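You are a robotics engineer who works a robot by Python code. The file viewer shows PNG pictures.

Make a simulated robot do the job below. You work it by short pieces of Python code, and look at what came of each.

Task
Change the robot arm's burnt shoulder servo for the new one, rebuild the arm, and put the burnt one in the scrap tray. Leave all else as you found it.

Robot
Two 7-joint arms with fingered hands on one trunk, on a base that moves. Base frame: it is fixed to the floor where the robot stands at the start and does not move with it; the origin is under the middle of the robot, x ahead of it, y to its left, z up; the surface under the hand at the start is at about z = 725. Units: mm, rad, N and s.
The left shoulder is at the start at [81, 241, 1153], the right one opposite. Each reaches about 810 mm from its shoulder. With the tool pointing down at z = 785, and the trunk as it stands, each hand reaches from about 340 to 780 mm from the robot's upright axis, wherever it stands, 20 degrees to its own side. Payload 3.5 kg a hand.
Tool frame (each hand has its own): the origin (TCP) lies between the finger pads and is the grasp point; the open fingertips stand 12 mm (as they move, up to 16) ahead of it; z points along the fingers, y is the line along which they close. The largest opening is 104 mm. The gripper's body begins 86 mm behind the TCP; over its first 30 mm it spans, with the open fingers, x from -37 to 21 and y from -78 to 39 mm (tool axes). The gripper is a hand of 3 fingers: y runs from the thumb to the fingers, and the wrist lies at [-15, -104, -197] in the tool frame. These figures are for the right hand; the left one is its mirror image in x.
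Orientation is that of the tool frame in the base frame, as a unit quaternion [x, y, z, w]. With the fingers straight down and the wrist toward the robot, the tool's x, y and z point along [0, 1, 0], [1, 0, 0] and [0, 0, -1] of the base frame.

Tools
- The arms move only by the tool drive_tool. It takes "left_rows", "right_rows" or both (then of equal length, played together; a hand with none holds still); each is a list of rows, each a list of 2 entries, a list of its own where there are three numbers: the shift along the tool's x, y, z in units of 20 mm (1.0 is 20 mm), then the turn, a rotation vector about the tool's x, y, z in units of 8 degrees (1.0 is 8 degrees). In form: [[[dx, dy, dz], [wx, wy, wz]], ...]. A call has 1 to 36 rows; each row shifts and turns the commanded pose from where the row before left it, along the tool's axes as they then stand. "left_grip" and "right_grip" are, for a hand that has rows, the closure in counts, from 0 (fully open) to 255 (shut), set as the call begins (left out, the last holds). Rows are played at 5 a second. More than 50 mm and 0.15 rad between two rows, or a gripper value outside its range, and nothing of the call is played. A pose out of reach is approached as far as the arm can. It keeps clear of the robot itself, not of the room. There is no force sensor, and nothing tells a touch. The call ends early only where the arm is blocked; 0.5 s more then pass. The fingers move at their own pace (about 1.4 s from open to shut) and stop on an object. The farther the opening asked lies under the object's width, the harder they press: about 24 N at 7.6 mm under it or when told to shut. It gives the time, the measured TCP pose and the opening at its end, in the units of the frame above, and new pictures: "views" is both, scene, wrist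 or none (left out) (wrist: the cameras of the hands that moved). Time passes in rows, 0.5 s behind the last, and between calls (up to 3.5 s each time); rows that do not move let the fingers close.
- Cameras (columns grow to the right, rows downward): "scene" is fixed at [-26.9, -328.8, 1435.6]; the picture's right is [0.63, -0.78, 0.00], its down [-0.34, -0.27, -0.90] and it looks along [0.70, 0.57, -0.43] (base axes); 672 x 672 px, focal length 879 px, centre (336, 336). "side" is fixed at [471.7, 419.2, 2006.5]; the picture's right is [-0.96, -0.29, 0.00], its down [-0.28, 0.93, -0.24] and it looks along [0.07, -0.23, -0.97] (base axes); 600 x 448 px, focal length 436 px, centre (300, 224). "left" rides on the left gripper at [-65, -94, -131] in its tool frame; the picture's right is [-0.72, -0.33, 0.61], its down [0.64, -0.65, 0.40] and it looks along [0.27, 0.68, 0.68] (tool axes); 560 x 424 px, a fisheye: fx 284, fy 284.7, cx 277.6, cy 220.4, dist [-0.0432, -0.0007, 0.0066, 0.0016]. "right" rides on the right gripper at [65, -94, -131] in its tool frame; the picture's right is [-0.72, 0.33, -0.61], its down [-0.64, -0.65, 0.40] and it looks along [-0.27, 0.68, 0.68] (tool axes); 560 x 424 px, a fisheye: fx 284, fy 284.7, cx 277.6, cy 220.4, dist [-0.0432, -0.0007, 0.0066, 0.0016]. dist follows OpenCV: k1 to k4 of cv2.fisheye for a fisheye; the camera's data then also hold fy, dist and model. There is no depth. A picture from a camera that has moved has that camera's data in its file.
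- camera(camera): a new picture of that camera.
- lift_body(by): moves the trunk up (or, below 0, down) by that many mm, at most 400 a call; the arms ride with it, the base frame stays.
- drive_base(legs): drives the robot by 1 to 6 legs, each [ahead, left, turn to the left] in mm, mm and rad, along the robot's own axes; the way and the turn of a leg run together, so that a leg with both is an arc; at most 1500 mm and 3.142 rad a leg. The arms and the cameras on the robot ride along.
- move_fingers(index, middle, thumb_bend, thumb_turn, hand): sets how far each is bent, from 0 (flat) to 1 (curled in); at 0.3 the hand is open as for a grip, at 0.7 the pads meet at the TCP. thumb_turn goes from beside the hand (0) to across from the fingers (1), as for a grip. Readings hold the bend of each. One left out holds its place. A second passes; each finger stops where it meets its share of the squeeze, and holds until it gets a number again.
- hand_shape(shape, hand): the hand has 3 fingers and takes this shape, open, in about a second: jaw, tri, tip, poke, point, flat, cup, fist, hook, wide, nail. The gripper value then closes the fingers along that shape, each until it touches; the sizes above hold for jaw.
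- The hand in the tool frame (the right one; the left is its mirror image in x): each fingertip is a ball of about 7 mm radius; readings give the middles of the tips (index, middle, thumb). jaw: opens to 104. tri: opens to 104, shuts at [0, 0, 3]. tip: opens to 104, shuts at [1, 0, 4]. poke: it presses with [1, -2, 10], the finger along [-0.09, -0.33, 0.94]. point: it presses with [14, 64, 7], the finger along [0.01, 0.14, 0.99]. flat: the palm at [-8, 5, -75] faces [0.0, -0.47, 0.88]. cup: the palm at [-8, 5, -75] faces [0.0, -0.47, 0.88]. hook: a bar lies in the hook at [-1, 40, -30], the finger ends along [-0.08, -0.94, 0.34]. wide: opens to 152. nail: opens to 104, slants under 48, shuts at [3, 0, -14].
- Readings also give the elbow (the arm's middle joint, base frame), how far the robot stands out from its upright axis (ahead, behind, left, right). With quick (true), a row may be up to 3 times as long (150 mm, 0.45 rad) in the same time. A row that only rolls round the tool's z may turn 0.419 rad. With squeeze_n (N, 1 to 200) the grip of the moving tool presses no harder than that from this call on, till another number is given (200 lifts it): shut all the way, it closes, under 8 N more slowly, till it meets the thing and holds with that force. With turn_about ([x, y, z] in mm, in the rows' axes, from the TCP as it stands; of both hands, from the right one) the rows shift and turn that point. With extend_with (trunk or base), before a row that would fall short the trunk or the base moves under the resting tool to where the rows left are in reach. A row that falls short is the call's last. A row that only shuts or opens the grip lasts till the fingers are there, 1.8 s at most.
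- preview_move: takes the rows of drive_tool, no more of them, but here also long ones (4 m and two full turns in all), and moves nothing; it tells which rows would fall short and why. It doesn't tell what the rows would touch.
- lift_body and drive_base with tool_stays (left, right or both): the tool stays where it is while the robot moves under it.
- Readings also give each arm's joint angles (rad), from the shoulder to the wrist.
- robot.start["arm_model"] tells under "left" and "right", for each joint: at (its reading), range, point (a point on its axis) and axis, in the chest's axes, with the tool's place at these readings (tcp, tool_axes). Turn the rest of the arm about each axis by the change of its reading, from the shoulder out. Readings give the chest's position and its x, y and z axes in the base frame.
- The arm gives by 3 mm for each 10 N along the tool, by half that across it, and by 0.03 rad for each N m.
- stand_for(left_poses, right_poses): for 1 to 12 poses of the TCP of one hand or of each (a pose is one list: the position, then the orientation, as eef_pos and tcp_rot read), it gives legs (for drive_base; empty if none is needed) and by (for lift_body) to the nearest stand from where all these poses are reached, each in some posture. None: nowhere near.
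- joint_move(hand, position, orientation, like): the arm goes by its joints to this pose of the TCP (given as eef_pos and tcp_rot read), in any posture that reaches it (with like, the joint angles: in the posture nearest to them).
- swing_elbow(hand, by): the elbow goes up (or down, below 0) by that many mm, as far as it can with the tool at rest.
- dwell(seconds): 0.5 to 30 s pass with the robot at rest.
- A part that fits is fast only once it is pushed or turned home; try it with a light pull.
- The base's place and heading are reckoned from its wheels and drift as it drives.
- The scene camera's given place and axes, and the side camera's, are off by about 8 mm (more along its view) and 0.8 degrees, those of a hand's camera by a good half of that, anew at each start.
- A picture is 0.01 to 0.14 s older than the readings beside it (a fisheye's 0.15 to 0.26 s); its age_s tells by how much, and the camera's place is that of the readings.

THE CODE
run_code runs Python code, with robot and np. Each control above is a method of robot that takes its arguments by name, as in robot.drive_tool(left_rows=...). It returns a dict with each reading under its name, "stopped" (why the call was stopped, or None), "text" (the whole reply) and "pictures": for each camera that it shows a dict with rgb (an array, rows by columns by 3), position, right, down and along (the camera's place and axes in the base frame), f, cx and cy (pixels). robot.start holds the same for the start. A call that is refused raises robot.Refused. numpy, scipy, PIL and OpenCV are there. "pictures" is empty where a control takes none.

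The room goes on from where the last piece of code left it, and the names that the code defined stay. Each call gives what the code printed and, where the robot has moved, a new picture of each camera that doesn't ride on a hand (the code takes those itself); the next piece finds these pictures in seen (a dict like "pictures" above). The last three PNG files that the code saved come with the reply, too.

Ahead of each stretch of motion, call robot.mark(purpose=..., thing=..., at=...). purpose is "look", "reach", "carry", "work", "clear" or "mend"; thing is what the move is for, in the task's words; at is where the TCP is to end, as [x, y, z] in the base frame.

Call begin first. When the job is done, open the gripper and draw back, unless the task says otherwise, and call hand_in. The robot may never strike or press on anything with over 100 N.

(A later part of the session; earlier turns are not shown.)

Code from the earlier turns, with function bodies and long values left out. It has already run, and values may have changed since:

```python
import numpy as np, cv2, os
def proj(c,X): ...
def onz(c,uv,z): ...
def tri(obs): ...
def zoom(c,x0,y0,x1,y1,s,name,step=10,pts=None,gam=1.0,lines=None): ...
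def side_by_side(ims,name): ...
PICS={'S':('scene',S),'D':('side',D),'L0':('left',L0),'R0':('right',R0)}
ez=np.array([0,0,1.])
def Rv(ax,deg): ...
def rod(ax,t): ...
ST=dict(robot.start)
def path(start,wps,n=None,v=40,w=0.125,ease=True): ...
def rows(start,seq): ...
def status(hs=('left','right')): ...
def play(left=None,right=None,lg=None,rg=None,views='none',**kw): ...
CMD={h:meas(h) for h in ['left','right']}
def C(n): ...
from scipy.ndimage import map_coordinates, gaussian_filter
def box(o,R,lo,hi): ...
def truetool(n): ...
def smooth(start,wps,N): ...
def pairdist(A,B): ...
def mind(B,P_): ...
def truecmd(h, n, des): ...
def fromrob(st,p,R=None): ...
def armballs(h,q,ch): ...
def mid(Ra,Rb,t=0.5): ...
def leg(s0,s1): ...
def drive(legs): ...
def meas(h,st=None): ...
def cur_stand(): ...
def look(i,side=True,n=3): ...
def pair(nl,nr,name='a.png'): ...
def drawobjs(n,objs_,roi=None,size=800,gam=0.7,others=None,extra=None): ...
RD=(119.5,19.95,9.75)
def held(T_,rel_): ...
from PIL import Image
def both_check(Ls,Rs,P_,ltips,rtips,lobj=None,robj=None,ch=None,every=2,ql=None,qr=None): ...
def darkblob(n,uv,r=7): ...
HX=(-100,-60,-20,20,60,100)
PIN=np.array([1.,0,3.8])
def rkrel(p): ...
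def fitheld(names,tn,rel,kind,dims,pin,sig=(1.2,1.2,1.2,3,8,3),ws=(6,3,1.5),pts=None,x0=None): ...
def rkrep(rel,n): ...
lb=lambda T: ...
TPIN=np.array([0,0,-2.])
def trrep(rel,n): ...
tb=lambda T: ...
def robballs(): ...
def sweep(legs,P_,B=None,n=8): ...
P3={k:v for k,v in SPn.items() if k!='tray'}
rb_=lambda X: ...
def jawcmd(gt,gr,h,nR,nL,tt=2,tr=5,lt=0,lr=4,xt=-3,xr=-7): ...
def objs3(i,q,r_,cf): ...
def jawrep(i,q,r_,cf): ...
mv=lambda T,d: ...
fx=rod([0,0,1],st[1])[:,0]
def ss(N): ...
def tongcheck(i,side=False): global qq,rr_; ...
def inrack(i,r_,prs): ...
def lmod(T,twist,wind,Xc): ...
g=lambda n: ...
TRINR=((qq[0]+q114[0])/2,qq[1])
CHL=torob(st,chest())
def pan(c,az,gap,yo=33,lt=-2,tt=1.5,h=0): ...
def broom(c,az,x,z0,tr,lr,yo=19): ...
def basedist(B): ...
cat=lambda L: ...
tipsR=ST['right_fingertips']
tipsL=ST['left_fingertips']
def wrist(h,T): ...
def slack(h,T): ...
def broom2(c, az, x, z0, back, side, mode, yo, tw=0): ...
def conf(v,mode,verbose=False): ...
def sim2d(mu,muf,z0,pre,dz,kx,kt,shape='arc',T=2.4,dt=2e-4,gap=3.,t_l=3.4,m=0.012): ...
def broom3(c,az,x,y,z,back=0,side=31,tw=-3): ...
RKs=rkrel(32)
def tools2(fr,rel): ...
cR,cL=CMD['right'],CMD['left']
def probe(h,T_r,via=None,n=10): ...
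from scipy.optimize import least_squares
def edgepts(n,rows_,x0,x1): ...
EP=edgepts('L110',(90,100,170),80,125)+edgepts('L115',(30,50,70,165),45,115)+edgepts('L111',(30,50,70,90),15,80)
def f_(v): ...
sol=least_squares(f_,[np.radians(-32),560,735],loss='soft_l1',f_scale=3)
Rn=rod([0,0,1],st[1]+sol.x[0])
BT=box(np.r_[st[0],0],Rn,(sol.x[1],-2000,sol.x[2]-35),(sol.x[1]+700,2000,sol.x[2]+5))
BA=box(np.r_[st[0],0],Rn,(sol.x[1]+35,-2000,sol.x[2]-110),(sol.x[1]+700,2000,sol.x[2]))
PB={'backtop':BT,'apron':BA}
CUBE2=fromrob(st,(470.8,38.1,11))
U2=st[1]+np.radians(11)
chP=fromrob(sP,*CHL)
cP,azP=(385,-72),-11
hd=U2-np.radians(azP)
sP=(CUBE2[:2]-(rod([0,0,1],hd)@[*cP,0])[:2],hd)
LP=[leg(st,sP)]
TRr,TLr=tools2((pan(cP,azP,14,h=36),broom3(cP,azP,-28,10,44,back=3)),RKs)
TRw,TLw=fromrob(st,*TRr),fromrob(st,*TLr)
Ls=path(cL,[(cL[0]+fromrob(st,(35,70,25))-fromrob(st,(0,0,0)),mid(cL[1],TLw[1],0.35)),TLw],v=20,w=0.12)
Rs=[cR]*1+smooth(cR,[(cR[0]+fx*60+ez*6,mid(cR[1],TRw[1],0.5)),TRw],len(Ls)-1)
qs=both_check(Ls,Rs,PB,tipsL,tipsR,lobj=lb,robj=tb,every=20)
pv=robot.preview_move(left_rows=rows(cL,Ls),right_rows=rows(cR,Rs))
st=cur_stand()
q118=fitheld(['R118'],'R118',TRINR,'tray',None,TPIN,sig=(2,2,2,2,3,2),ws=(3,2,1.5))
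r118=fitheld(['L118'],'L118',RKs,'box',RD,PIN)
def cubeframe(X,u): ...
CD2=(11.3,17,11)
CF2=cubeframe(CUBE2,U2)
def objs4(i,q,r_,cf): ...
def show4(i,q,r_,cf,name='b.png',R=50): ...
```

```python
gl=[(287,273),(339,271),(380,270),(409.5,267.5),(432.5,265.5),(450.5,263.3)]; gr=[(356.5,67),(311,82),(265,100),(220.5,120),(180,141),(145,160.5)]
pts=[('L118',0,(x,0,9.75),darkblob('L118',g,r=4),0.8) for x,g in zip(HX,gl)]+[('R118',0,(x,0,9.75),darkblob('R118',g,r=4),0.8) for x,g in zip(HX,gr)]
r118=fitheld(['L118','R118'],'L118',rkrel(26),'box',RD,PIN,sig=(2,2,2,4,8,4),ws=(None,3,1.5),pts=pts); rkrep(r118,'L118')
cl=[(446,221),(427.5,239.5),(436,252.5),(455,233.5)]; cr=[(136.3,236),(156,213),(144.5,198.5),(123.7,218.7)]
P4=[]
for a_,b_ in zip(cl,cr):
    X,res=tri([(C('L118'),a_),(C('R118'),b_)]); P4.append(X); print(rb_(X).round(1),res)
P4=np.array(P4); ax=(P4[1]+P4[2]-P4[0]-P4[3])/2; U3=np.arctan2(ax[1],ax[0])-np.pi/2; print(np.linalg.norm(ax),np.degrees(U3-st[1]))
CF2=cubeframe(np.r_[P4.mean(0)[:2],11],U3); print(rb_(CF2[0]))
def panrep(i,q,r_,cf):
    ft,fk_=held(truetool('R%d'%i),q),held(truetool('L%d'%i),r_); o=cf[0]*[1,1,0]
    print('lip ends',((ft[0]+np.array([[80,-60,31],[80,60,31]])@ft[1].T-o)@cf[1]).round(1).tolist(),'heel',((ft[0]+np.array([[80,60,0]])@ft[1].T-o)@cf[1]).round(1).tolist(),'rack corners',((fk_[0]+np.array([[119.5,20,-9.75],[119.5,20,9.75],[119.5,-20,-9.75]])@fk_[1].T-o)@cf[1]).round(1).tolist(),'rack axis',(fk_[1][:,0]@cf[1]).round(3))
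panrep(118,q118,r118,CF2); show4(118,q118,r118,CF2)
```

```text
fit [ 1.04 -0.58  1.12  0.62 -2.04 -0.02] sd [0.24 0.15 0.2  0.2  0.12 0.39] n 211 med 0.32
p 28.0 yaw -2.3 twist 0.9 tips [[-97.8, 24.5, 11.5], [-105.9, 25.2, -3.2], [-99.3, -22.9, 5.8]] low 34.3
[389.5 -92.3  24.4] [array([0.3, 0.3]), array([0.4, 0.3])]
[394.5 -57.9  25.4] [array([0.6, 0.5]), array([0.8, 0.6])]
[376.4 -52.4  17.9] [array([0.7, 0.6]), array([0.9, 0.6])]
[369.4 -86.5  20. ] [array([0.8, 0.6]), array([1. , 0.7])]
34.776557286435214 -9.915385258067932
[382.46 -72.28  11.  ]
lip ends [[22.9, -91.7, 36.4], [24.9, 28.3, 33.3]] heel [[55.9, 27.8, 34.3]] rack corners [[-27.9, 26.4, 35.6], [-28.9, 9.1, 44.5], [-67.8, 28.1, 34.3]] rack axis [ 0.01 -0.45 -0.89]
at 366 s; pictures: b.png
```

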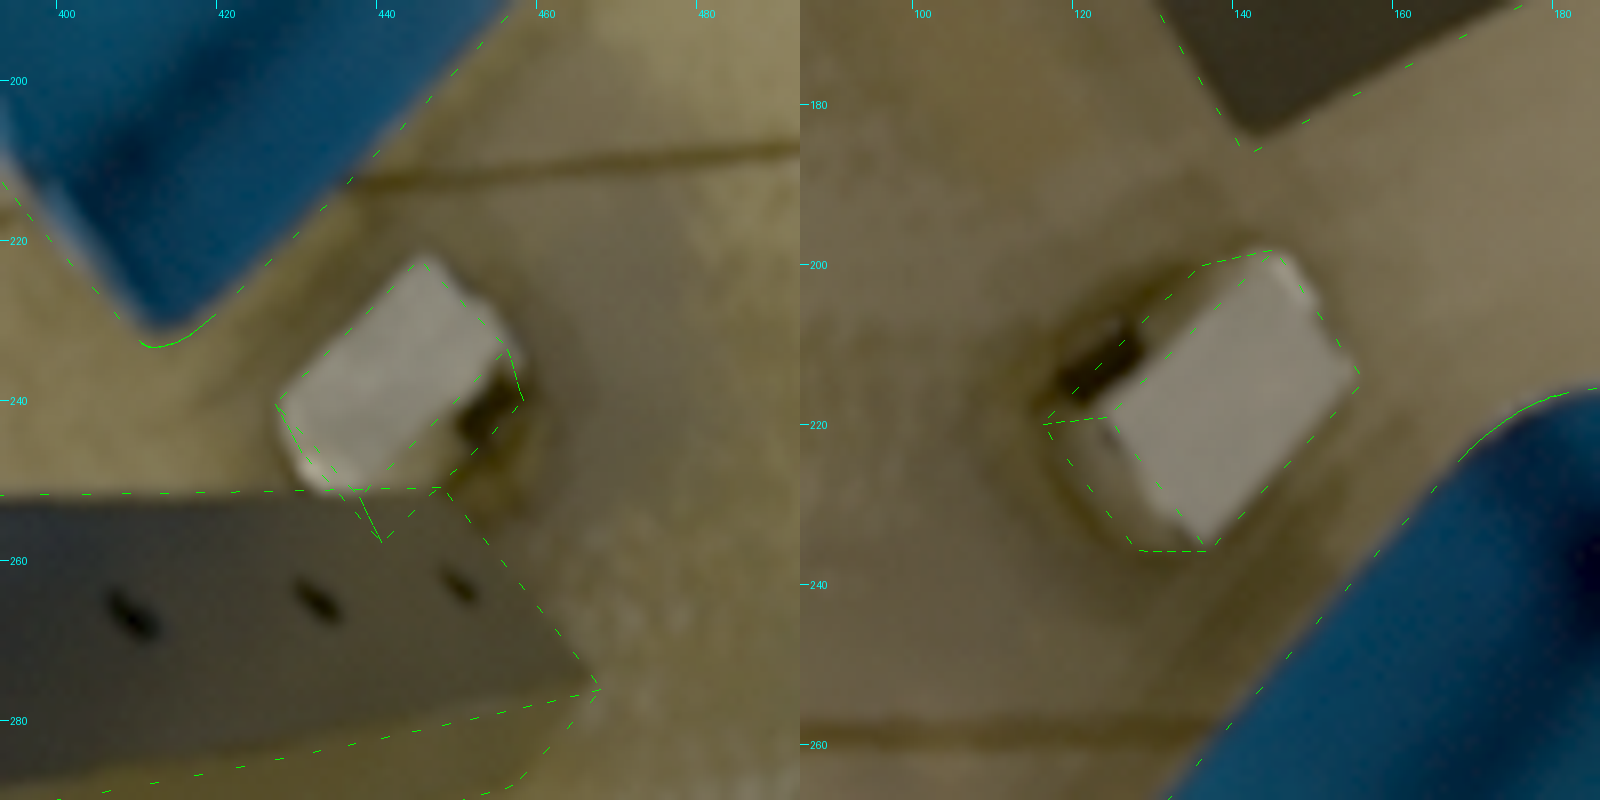

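```python
import inspect
panrep(118,q118,r118,CF2)
print(CF2, CD2)
rkrep(r118,'L118'); trrep(q118,'R118')
status()
show4(118,q118,r118,CF2,R=70)
side_by_side([Image.fromarray(PICS['L118'][1]['rgb']),Image.fromarray(PICS['R118'][1]['rgb'])],'a.png')
```

```text
lip ends [[22.9, -91.7, 36.4], [24.9, 28.3, 33.3]] heel [[55.9, 27.8, 34.3]] rack corners [[-27.9, 26.4, 35.6], [-28.9, 9.1, 44.5], [-67.8, 28.1, 34.3]] rack axis [ 0.01 -0.45 -0.89]
(array([-455.63, -166.92,   11.  ]), array([[-0.83,  0.56,  0.  ],
       [-0.56, -0.83,  0.  ],
       [ 0.  ,  0.  ,  1.  ]])) (11.3, 17, 11)
p 28.0 yaw -2.3 twist 0.9 tips [[-97.8, 24.5, 11.5], [-105.9, 25.2, -3.2], [-99.3, -22.9, 5.8]] low 34.3
p 23.9 yaw 2.4 twist 1.8 tips [[-66.1, 62.1, 29.3], [-70.8, 64.1, 14.6], [-74.4, -65.6, 20.7]] o [ 8.2  4.3 72.9]
left loc [-804.23 -582.83  240.8 ] err(loc) [0. 0. 0.] rot err deg [0. 0. 0.] w 33.0 tips [[-6.4, 21.8, 3.0], [10.4, 22.6, 2.8], [-0.4, -25.6, 2.4]] q [0.084, 0.038, -0.639, 1.302, -1.138, -0.482, 1.239] el [-510. -455.  611.]
right loc [-963.49 -544.46  185.3 ] err(loc) [0. 0. 0.] rot err deg [0. 0. 0.] w 117.3 tips [[5.3, 64.5, -1.0], [-10.1, 65.8, 0.7], [-0.1, -63.7, -1.8]] q [0.503, 0.302, -1.018, 0.97, 0.326, -0.021, -0.805] el [-1030.  -263.   601.]
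at 366 s; pictures: b.png, a.png
```

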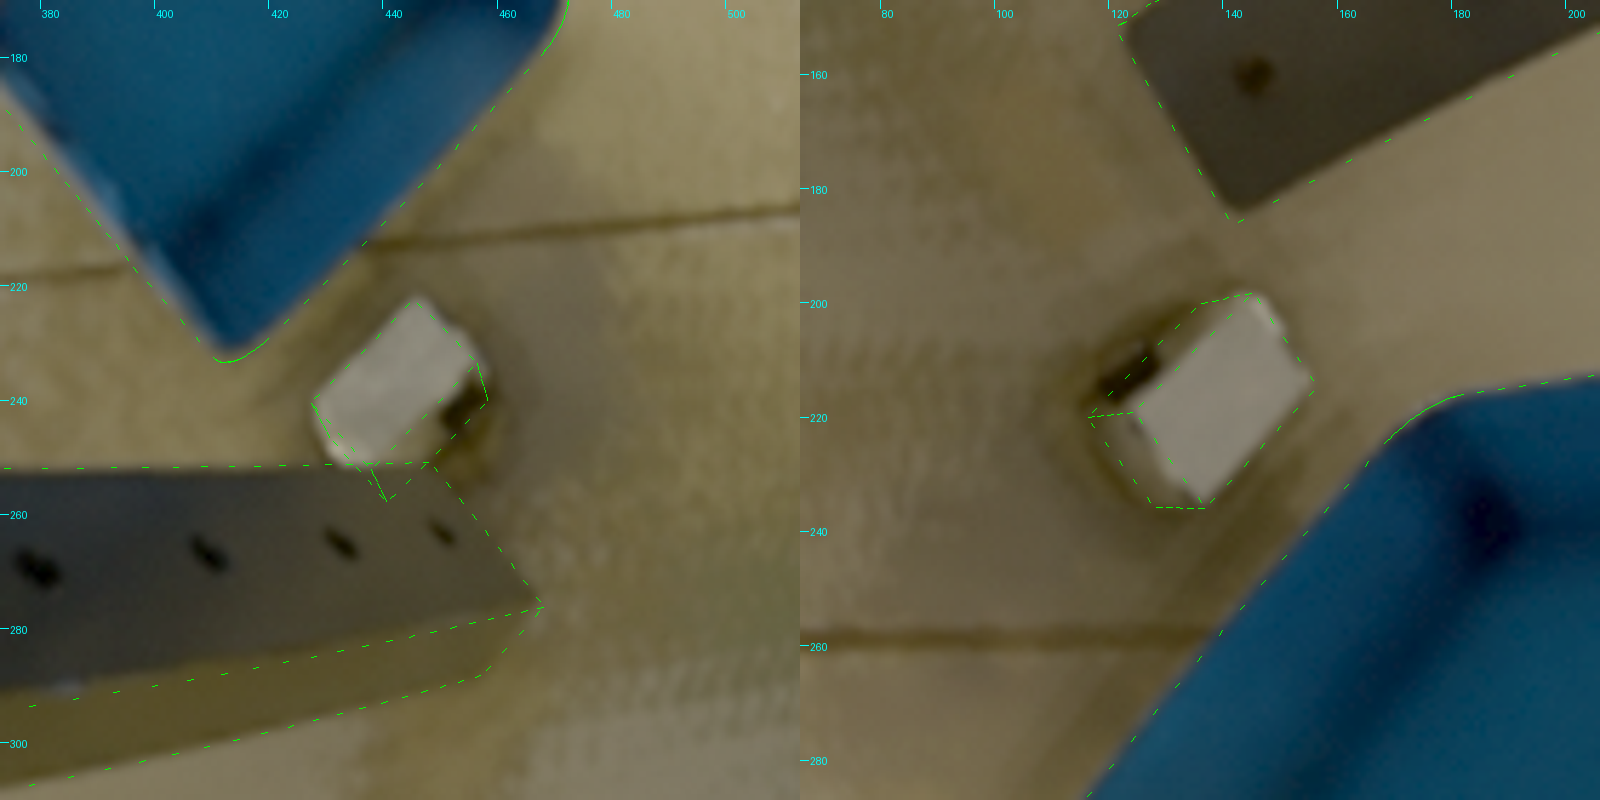

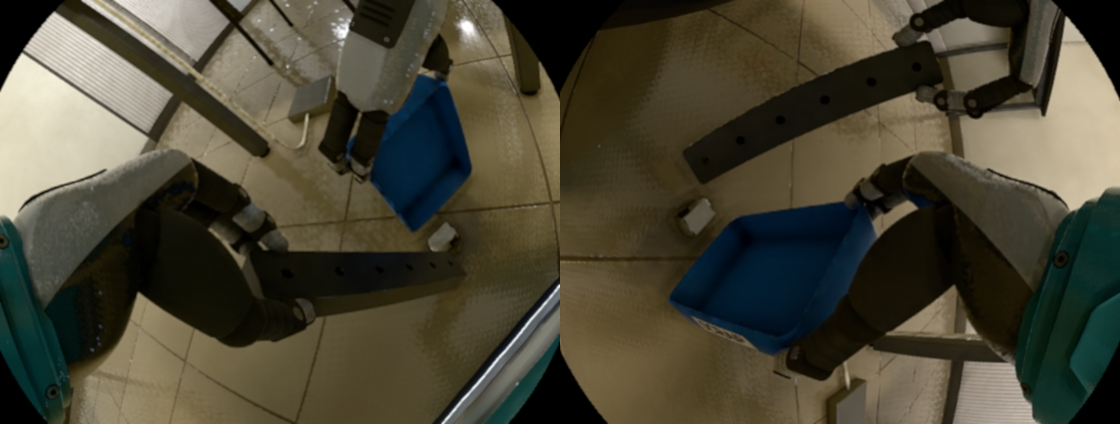

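```python
Rc=CF2[1]; oc=CF2[0]*[1,1,0]
ft=held(truetool('R118'),q118); fk_=held(truetool('L118'),r118)
def mvtool(T,rel,pt,to,rot=np.eye(3)):
    # tool pose such that held-frame point pt lands at cube-frame 'to', with extra rotation rot (cube axes)
    f=held(T,rel); Rw=Rc@rot@Rc.T; X=f[0]+f[1]@np.array(pt,float); Y=oc+Rc@np.array(to,float)
    return Y+Rw@(T[0]-X),Rw@T[1]
TR_d=mvtool(truetool('R118'),q118,[80,60,31],[14.8,31,0.3],Rv(ez,0.9)@Rv([1,0,0],0.6))
TL_d=mvtool(truetool('L118'),r118,[119.5,20,-9.75],[-19,10.5,11],Rv([0,1,0],-1.0))
def rep2(TR,TL,q,r_):
    ft,fk_=held(TR,q),held(TL,r_)
    print('lip',((ft[0]+np.array([[80,-60,31],[80,60,31],[80,60,0],[-80,60,31]])@ft[1].T-oc)@Rc).round(1).tolist(),'rack',((fk_[0]+np.array([[119.5,20,-9.75],[119.5,20,9.75],[119.5,-20,-9.75]])@fk_[1].T-oc)@Rc).round(1).tolist(),(fk_[1][:,0]@Rc).round(3))
rep2(TR_d,TL_d,q118,r118)
cR=truecmd('right','R118',TR_d); cL=truecmd('left','L118',TL_d)
print(rb_(cR[0]),rb_(cL[0]), rb_(CMD['right'][0]), rb_(CMD['left'][0]))
sR=smooth(CMD['right'],[cR],8); sL=smooth(CMD['left'],[cL],8)
end=mv(cL,Rc@[32,0,17])
print(robot.preview_move(left_rows=rows(CMD['left'],sL+[end]),right_rows=rows(CMD['right'],sR+[sR[-1]]))['text'])
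```

```text
lip [[14.7, -89.0, 2.1], [14.8, 31.0, 0.3], [45.8, 31.0, 1.2], [9.9, 33.4, 160.2]] rack [[-19.0, 10.5, 11.0], [-20.2, -6.9, 19.8], [-58.9, 12.1, 8.9]] [ 0.03 -0.45 -0.89]
[ 396.29 -103.94  151.65] [355.91  32.11 215.76] [ 405.14 -106.73  185.3 ] [353.45  48.72 240.8 ]
every row is in reach
left fingertips at the last pose, as now bent (base frame): [[-416.0, -242.0, 230.0], [-408.0, -257.0, 231.0], [-372.0, -222.0, 226.0]]
right fingertips at the last pose, as now bent (base frame): [[-450.0, -196.0, 147.0], [-462.0, -207.0, 152.0], [-527.0, -94.0, 157.0]]
at 366 s; pictures: scene, side
```

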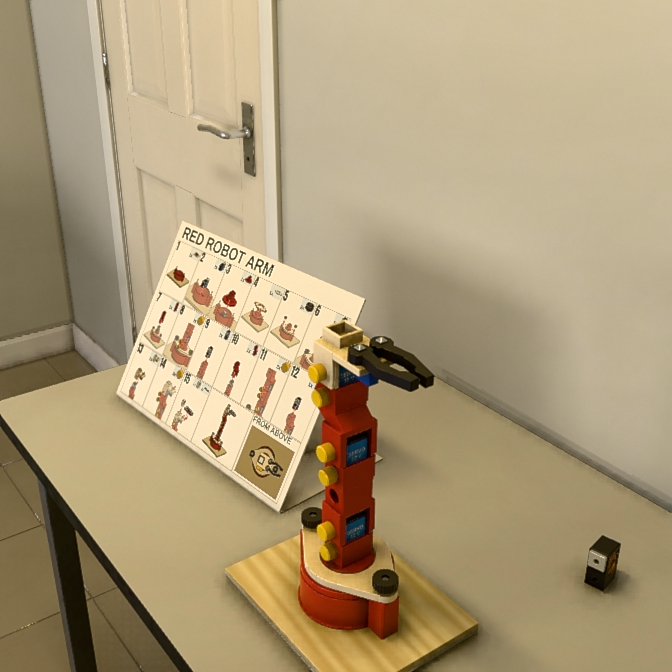

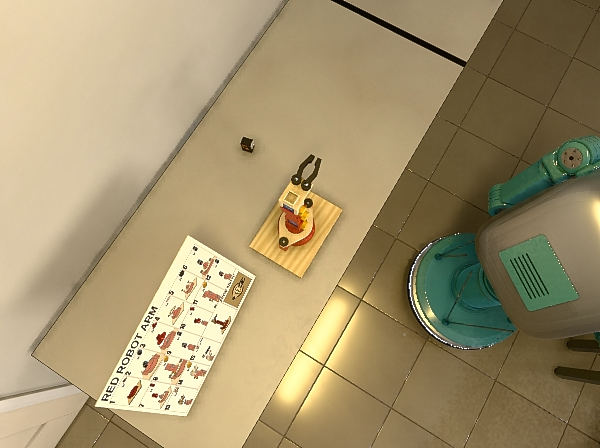

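```python
robot.mark(purpose='mend',thing='camera cube: set tray lip and rack at either side of it',at=list(map(float,cL[0])))
r=play(left=sL,right=sR)
look(119,side=False)
panrep(119,q118,r118,CF2)
show4(119,q118,r118,CF2,R=60)
side_by_side([Image.fromarray(PICS['L119'][1]['rgb']),Image.fromarray(PICS['R119'][1]['rgb'])],'a.png')
```

```text
t 368.4 stopped None
left loc [-819.93 -576.38  215.1 ] err(loc) [-0.3  -0.24 -0.66] rot err deg [-0.01  0.28  0.18] w 33.0 tips [[-6.4, 21.8, 3.0], [10.4, 22.6, 2.8], [-0.4, -25.6, 2.4]] q [0.178, -0.017, -0.688, 1.07, -1.395, -0.478, 1.557] el [-540. -472.  603.]
right loc [-957.13 -539.24  151.5 ] err(loc) [-0.68 -0.81 -0.15] rot err deg [-0.01 -0.04  0.1 ] w 117.2 tips [[5.3, 64.5, -1.0], [-10.1, 65.8, 0.7], [-0.1, -63.7, -1.8]] q [0.618, 0.159, -1.206, 0.559, 0.351, 0.234, -0.695] el [-1005.  -313.   602.]
lip ends [[15.5, -88.7, 1.3], [15.3, 31.3, -0.4]] heel [[46.3, 31.4, 0.5]] rack corners [[-18.4, 9.9, 10.5], [-19.6, -7.5, 19.4], [-58.3, 11.5, 8.4]] rack axis [ 0.03 -0.46 -0.89]
at 368 s; pictures: scene, side, b.png, a.png
```

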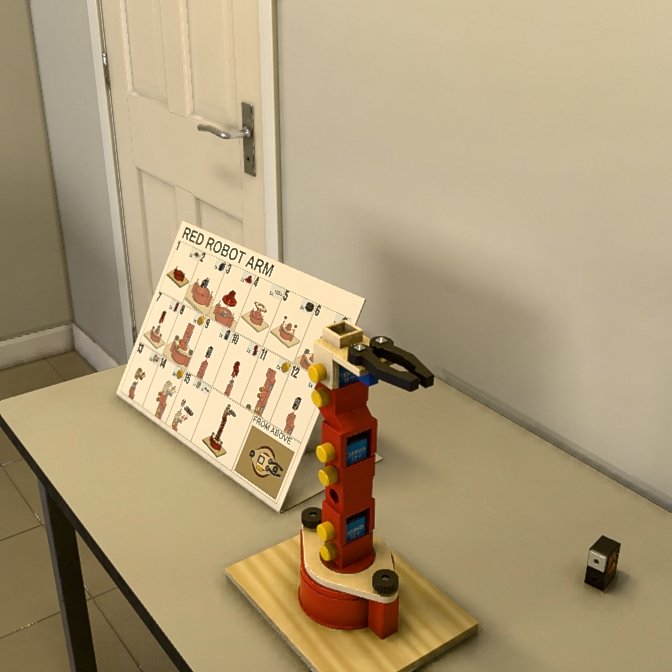

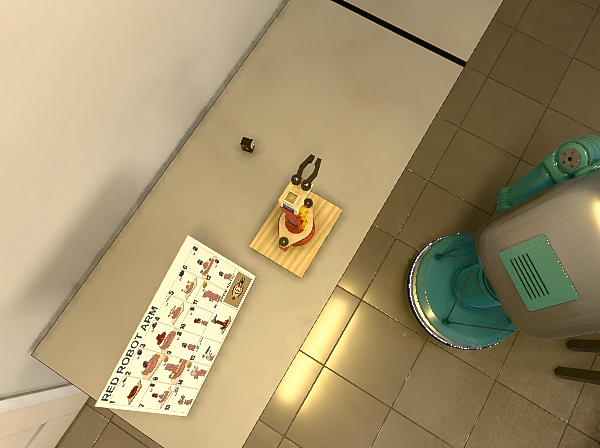

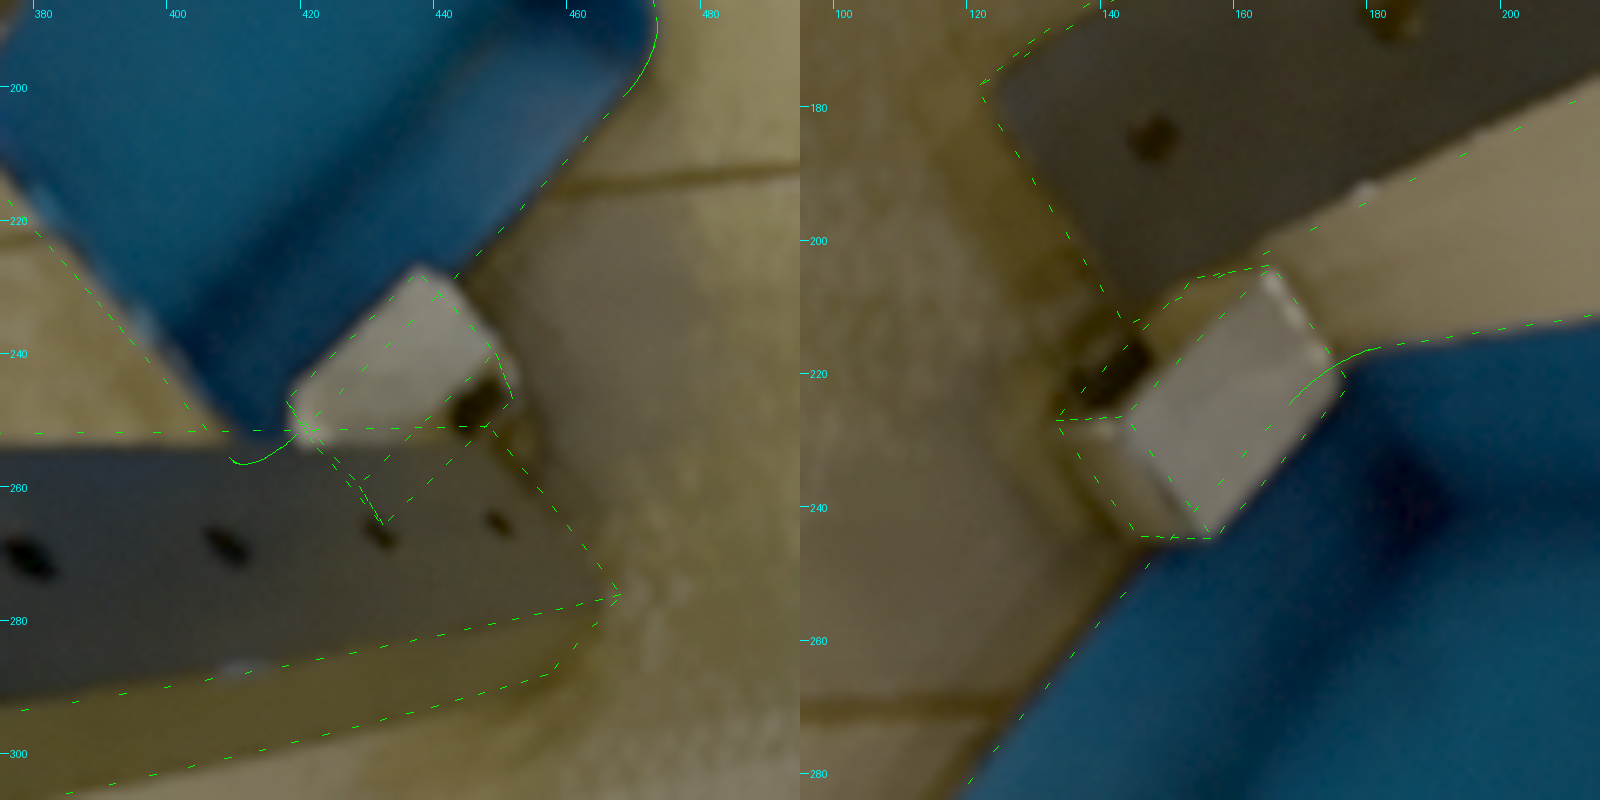

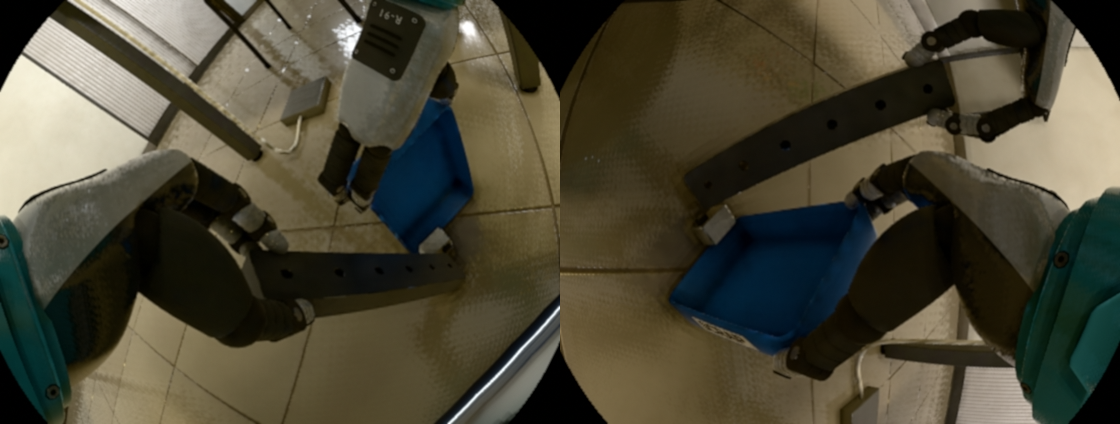

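```python
q119=fitheld(['R119','L119'],'R119',q118,'tray',None,TPIN,sig=(0.8,0.8,0.8,1,2,1),ws=(3,1.5))
r119=fitheld(['R119','L119'],'L119',r118,'box',RD,PIN,sig=(0.8,0.8,0.8,1,3,1),ws=(3,1.5))
panrep(119,q119,r119,CF2); rkrep(r119,'L119'); trrep(q119,'R119')
im1=zoom(C('R119'),90,190,200,330,6,None,gam=0.55,step=20); im2=zoom(C('L119'),390,160,500,300,6,None,gam=0.55,step=20)
side_by_side([im1,im2],'a.png')
show4(119,q119,r119,CF2,R=60)
```

```text
fit [-0.36 -0.6  -0.75  0.   -0.01 -0.22] sd [0.27 0.23 0.28 0.16 0.13 0.15] n 162 med 0.21
fit [ 0.17 -0.08  0.31 -0.6   0.83  1.1 ] sd [0.26 0.16 0.27 0.22 0.15 0.41] n 173 med 0.31
lip ends [[15.8, -89.5, 2.3], [15.1, 30.5, 0.4]] heel [[46.1, 30.7, 1.3]] rack corners [[-17.8, 12.8, 9.1], [-19.4, -4.6, 17.7], [-57.7, 15.2, 6.5]] rack axis [ 0.03 -0.44 -0.9 ]
p 27.2 yaw -2.3 twist -0.4 tips [[-98.1, 24.7, 11.4], [-106.0, 25.1, -3.5], [-99.5, -22.8, 6.6]] low 6.5
p 23.9 yaw 2.3 twist 1.6 tips [[-65.4, 62.7, 29.2], [-70.0, 64.6, 14.4], [-73.5, -65.1, 20.9]] o [ 7.8  3.7 72.2]
at 368 s; pictures: a.png, b.png
```

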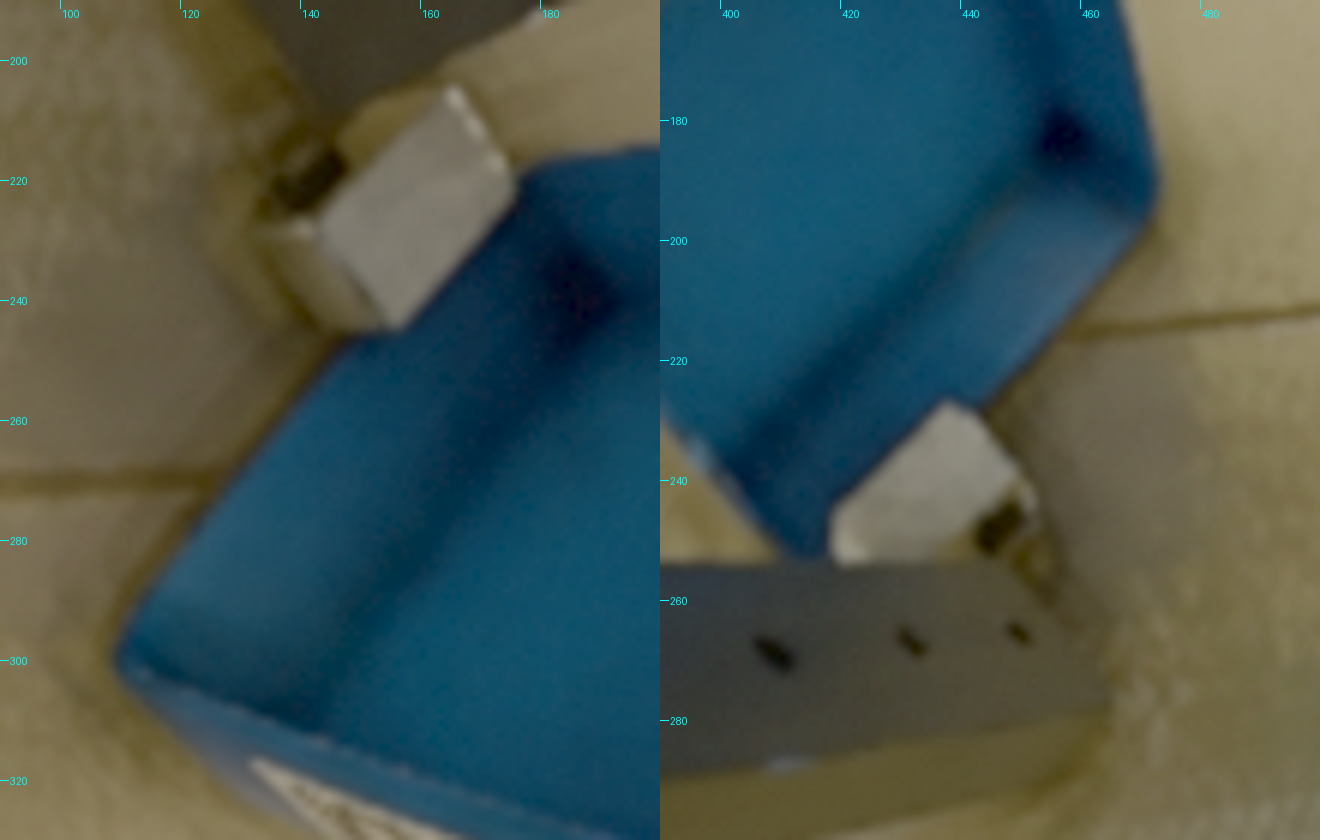

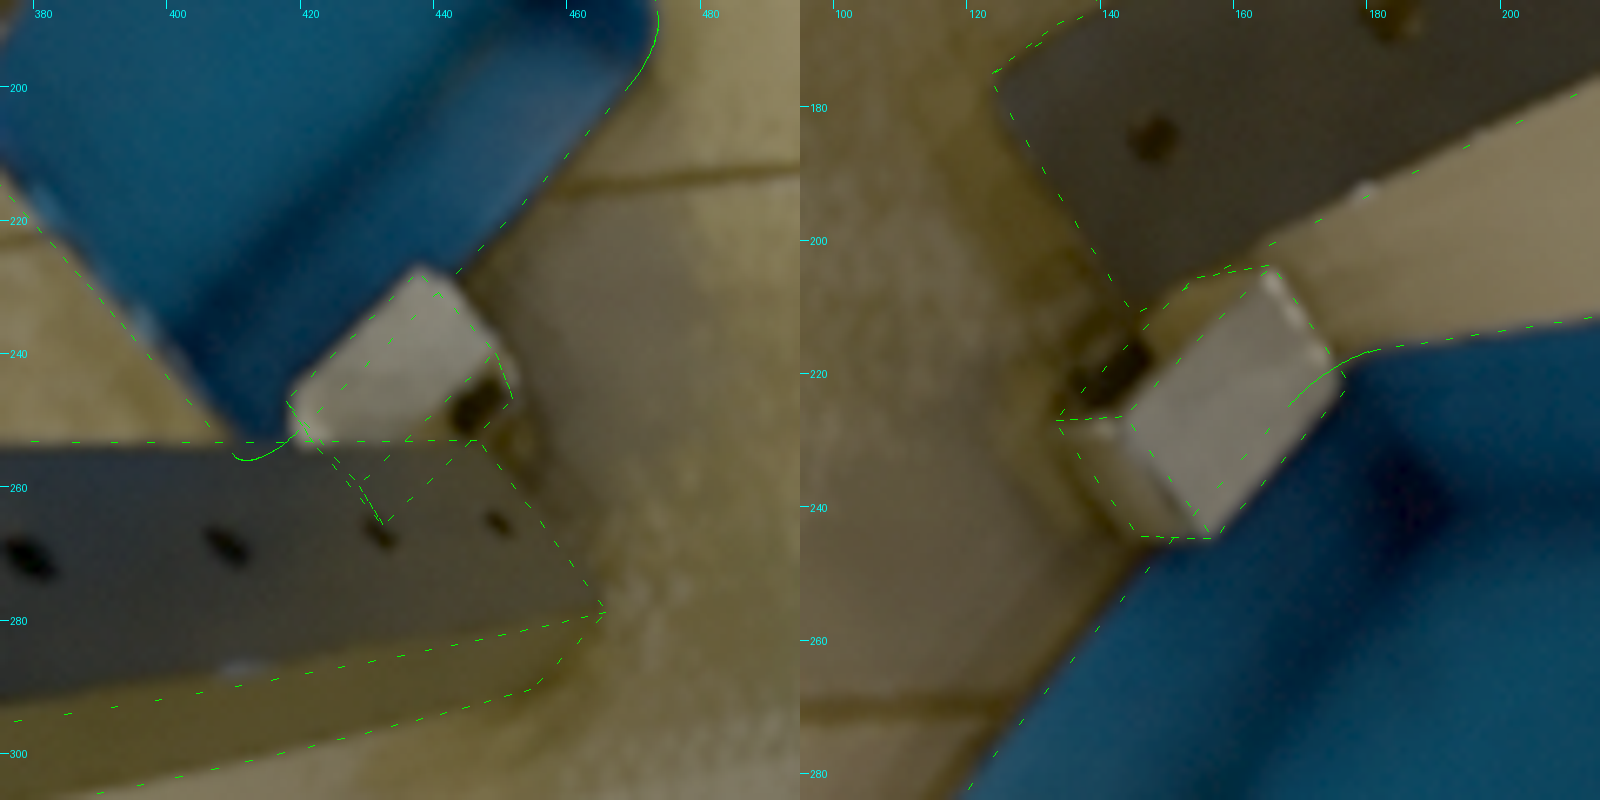

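```python
src=inspect.getsource(sim2d).replace("def sim2d(","def sim2p(PATH,").replace("cx_,cz_=cmd(t);","cx_=np.interp(t,PATH[:,0],PATH[:,1])+pre; cz_=np.interp(t,PATH[:,0],PATH[:,2])+dz;")
exec(src)
def sweep_path(xend=1.5,pre=7,z0=10.5):
    r0=np.hypot(22.6,z0-3.4); b0=np.degrees(np.arctan2(z0-3.4,22.6))
    P_=[(-33.1,z0),(-30,z0),(-25,z0),(-20,z0),(-22.6+pre,z0)]
    for a in np.linspace(b0,90,9)[1:]:
        pr=np.interp(a,[0,62,90],[pre,pre,xend]); P_.append((-r0*np.cos(np.radians(a))+pr,3.4+r0*np.sin(np.radians(a))))
    return np.c_[np.arange(len(P_))*0.2,np.array(P_)]
import itertools
G=np.array(list(itertools.product([0.3,0.6,1.0],[0.4,0.9],[-2,0,2],[-1.5,0,1.5],[0.15,0.5],[0.4,1.5])))
for xe in (0,3):
    Pp=sweep_path(xe); print(Pp.round(1).tolist())
    x,th=sim2p(Pp,G[:,0],G[:,1],10.5,G[:,2],G[:,3],G[:,4],G[:,5],T=3.0,gap=4.)
    ok=x>2; print(xe,'ok',ok.mean(),'x',np.percentile(x,[0,10,50,90]).round(1),'th',np.percentile(th,[0,10,50,90,100]).round())
    for j,nm in enumerate(['mu','muf','dx','dz','kx','kt']): print(nm,{v:round(ok[G[:,j]==v].mean(),2) for v in np.unique(G[:,j])})
```

```text
[[0.0, -33.1, 10.5], [0.2, -30.0, 10.5], [0.4, -25.0, 10.5], [0.6, -20.0, 10.5], [0.8, -15.6, 10.5], [1.0, -14.2, 14.0], [1.2, -12.3, 17.2], [1.4, -9.9, 20.0], [1.6, -7.0, 22.5], [1.8, -4.0, 24.5], [2.0, -2.8, 25.9], [2.2, -1.5, 26.8], [2.4, -0.0, 27.1]]
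0 ok 0.8935185185185185 x [-2.9  1.9  6.3  8.4] th [-90. -90. -90. -70. -59.]
mu {np.float64(0.3): np.float64(0.68), np.float64(0.6): np.float64(1.0), np.float64(1.0): np.float64(1.0)}
muf {np.float64(0.4): np.float64(0.89), np.float64(0.9): np.float64(0.9)}
dx {np.float64(-2.0): np.float64(0.78), np.float64(0.0): np.float64(0.9), np.float64(2.0): np.float64(1.0)}
dz {np.float64(-1.5): np.float64(1.0), np.float64(0.0): np.float64(0.89), np.float64(1.5): np.float64(0.79)}
kx {np.float64(0.15): np.float64(0.89), np.float64(0.5): np.float64(0.9)}
kt {np.float64(0.4): np.float64(0.89), np.float64(1.5): np.float64(0.9)}
[[0.0, -33.1, 10.5], [0.2, -30.0, 10.5], [0.4, -25.0, 10.5], [0.6, -20.0, 10.5], [0.8, -15.6, 10.5], [1.0, -14.2, 14.0], [1.2, -12.3, 17.2], [1.4, -9.9, 20.0], [1.6, -7.0, 22.5], [1.8, -3.9, 24.5], [2.0, -1.8, 25.9], [2.2, 0.6, 26.8], [2.4, 3.0, 27.1]]
3 ok 0.9398148148148148 x [-2.7  2.6  7.5  8.2] th [-90. -90. -90. -80. -66.]
mu {np.float64(0.3): np.float64(0.82), np.float64(0.6): np.float64(1.0), np.float64(1.0): np.float64(1.0)}
muf {np.float64(0.4): np.float64(0.94), np.float64(0.9): np.float64(0.94)}
dx {np.float64(-2.0): np.float64(0.89), np.float64(0.0): np.float64(0.93), np.float64(2.0): np.float64(1.0)}
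dz {np.float64(-1.5): np.float64(1.0), np.float64(0.0): np.float64(1.0), np.float64(1.5): np.float64(0.82)}
kx {np.float64(0.15): np.float64(0.93), np.float64(0.5): np.float64(0.95)}
kt {np.float64(0.4): np.float64(0.94), np.float64(1.5): np.float64(0.94)}
at 368 s; pictures: none, as the robot has not moved
```

```python
Pp=sweep_path(3); lipx=15.3
T0=truetool('L119'); seqL=[]
for k,(t_,x_,z_) in enumerate(Pp[1:]):
    y_=np.interp(k,[0,1,11],[11,9.5,7.5])
    seqL.append(truecmd('left','L119',mvtool(T0,r119,[119.5,20,-9.75],[lipx+x_+0.3,y_,z_-0.2])))
seqR=[mv(CMD['right'],-ez*0.5),mv(CMD['right'],-ez*1.0)]
pv=robot.preview_move(left_rows=rows(CMD['left'],seqL),right_rows=rows(CMD['right'],seqR+[seqR[-1]]*(len(seqL)-2)))['text']; print(pv[:200])
assert pv.startswith('every')
robot.mark(purpose='mend',thing='camera cube: roll it over the lip into the tray',at=list(map(float,seqL[-1][0])))
r=play(left=seqL,right=seqR)
look(120,side=False)
panrep(120,q119,r119,CF2)
im1=zoom(C('R120'),100,170,220,290,6.5,None,gam=0.55,step=20); im2=zoom(C('L120'),370,180,490,300,6.5,None,gam=0.55,step=20)
side_by_side([im1,im2],'b.png')
side_by_side([Image.fromarray(PICS['L120'][1]['rgb']),Image.fromarray(PICS['R120'][1]['rgb'])],'a.png')
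```

```text
every row is in reach
left fingertips at the last pose, as now bent (base frame): [[-423.0, -240.0, 231.0], [-415.0, -255.0, 232.0], [-379.0, -220.0, 227.0]]
right fingertips at the last pose, as now 
t 371.2 stopped None
left loc [-848.61 -599.18  233.1 ] err(loc) [-0.74  0.55 -0.47] rot err deg [-0.07  0.17  0.09] w 29.1 tips [[-5.8, 17.8, 4.2], [11.2, 25.4, 4.7], [-0.5, -25.5, 3.1]] q [0.23, -0.017, -0.709, 1.143, -1.157, -0.515, 1.333] el [-546. -482.  603.]
right loc [-957.2  -539.36  150.8 ] err(loc) [-0.75 -0.93  0.15] rot err deg [ 0.1  -0.    0.07] w 117.3 tips [[5.3, 64.5, -1.0], [-10.1, 65.8, 0.7], [-0.1, -63.7, -1.8]] q [0.618, 0.161, -1.206, 0.562, 0.351, 0.232, -0.696] el [-1007.  -310.   602.]
lip ends [[15.8, -90.0, 1.8], [15.2, 30.0, -0.3]] heel [[46.2, 30.2, 0.7]] rack corners [[18.6, 7.1, 28.0], [17.0, -10.4, 36.5], [-21.2, 9.5, 25.4]] rack axis [ 0.03 -0.44 -0.9 ]
at 371 s; pictures: scene, side, b.png, a.png
```

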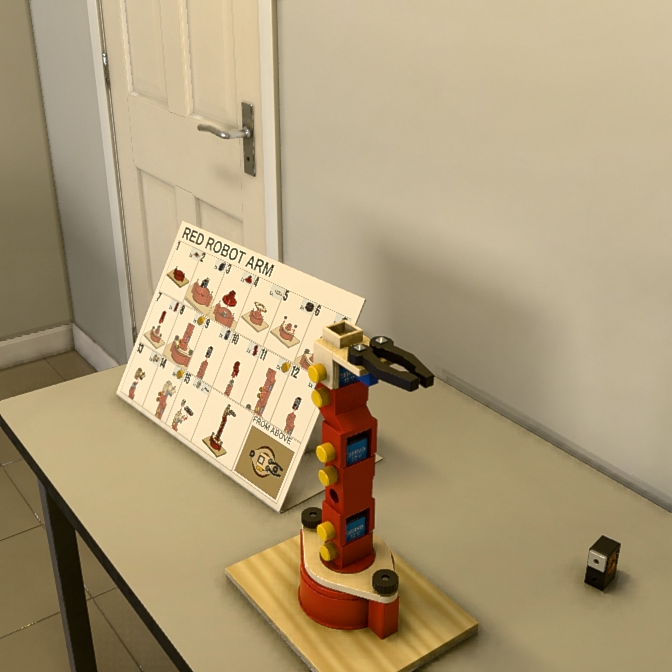

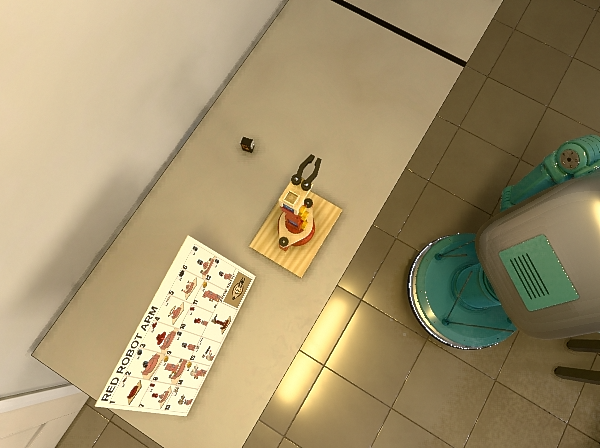

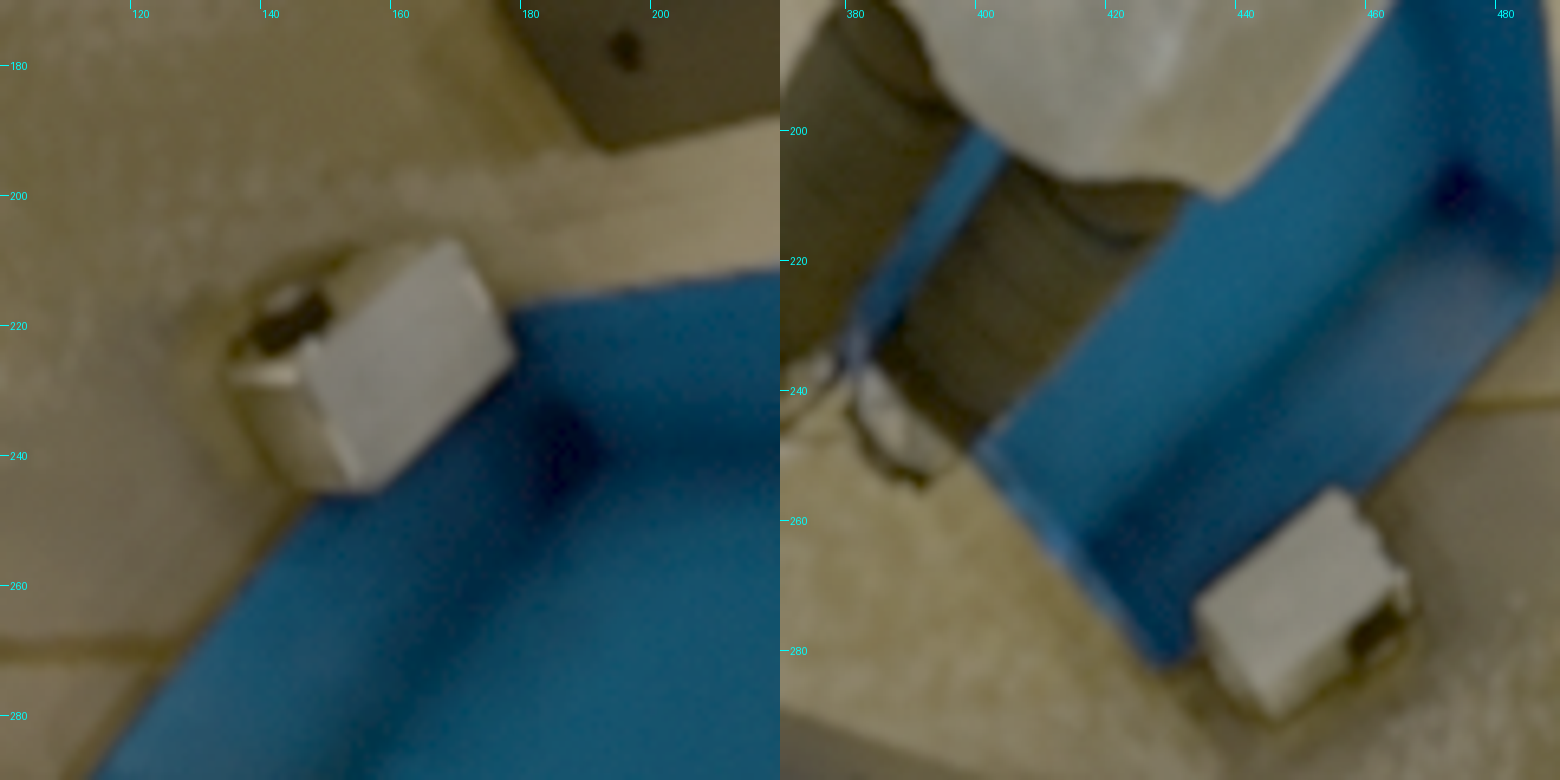

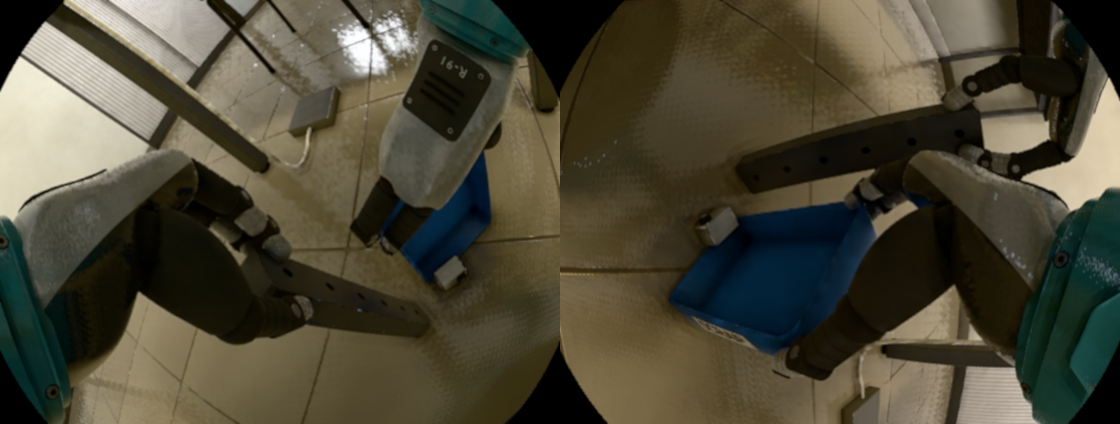

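```python
im1=zoom(C('R120'),160,70,480,230,4,None,gam=0.5,step=20); im2=zoom(C('L120'),200,190,460,360,4,None,gam=0.5,step=20)
im1.save('a.png'); im2.save('b.png')
print(HX, RD, PIN, ST['left_fingertips'], {k:v for k,v in ST.items() if 'left' in k and 'bend' in k})
```

```text
(-100, -60, -20, 20, 60, 100) (119.5, 19.95, 9.75) [1.  0.  3.8] [[-5.8, 17.8, 4.2], [11.2, 25.4, 4.7], [-0.5, -25.5, 3.1]] {'left_bend': [0.61, 0.56, 0.57, 1.0]}
at 371 s; pictures: a.png, b.png
```

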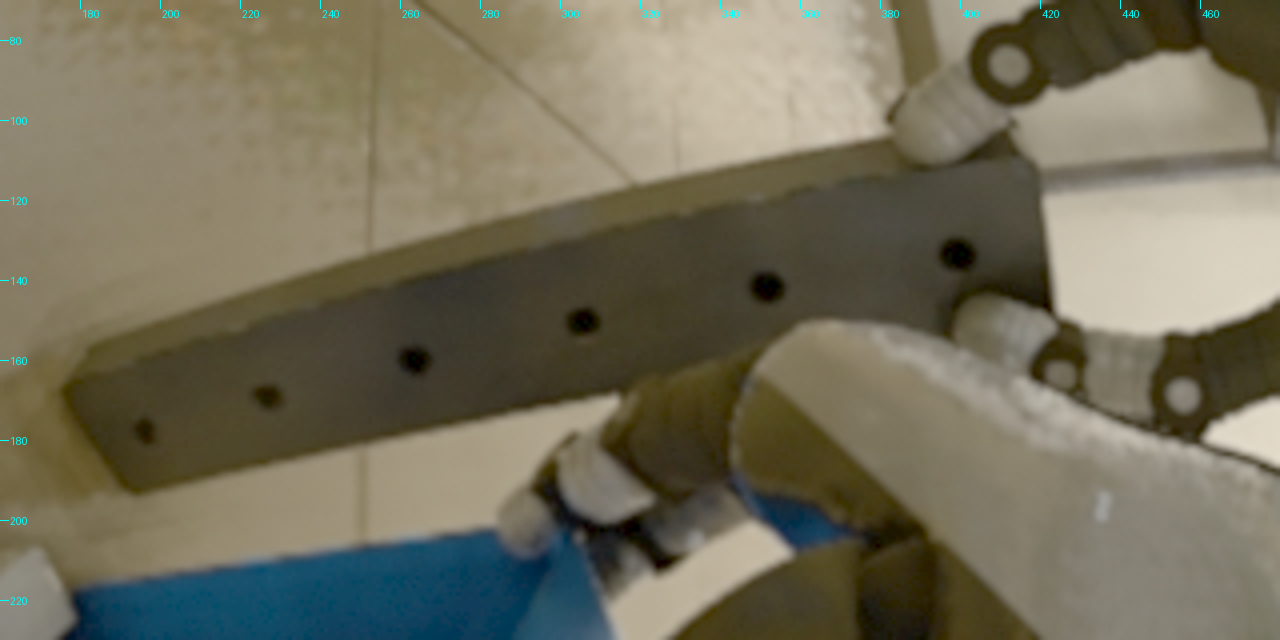

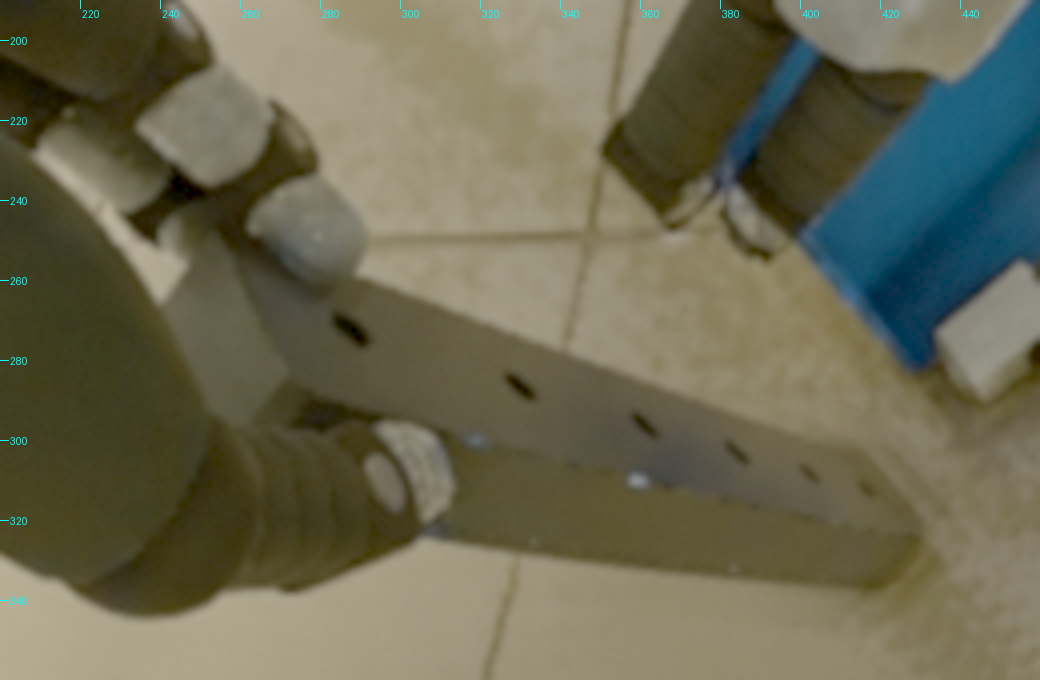

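```python
def rackpts(nR,uvR,nL,uvL,r=5):
    pts=[]
    for n,uvs in((nR,uvR),(nL,uvL)):
        for hx,uv in uvs.items(): pts.append((n,0,[hx,0,9.75],darkblob(n,uv,r),0.6))
    return pts
pts=rackpts('R120',{100:(196,178),60:(227,169),20:(264,160),-20:(306,150),-60:(352,141),-100:(399,133)},'L120',{-100:(288,272),-60:(330,286),-20:(361,296),20:(384,303),60:(402,308)})
pts+=[('R120',0,[119.5,19.95,9.75],np.array([193,193.5]),1),('R120',0,[119.5,-19.95,9.75],np.array([175.5,167]),1),('L120',0,[119.5,-19.95,9.75],np.array([431,325]),1),('L120',0,[119.5,-19.95,-9.75],np.array([419,337.5]),1)]
r120=fitheld(['R120','L120'],'L120',r119,'box',RD,PIN,sig=(8,8,8,20,20,30),ws=(None,None,2.5,1.5),pts=pts)
rkrep(r120,'L120'); panrep(120,q119,r120,CF2)
a=drawobjs('R120',[('box',RD,held(truetool('L120'),r120))],size=800,gam=0.5); b=drawobjs('L120',[('box',RD,held(truetool('L120'),r120))],size=800,gam=0.5)
side_by_side([a,b],'a.png')
```

```text
fit [ 2.09  2.83  3.15  7.29 18.37 -6.8 ] sd [0.2  0.18 0.18 0.13 0.1  0.36] n 205 med 0.33
p 9.5 yaw -7.1 twist 8.3 tips [[-103.0, 16.0, 15.8], [-106.2, 25.6, 0.2], [-99.6, -26.1, 4.6]] low 7.1
lip ends [[15.8, -90.0, 1.8], [15.2, 30.0, -0.3]] heel [[46.2, 30.2, 0.7]] rack corners [[5.4, 78.2, 7.1], [7.2, 59.0, 9.9], [-34.4, 74.6, 8.9]] rack axis [-0.03 -0.15 -0.99]
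at 371 s; pictures: a.png
```

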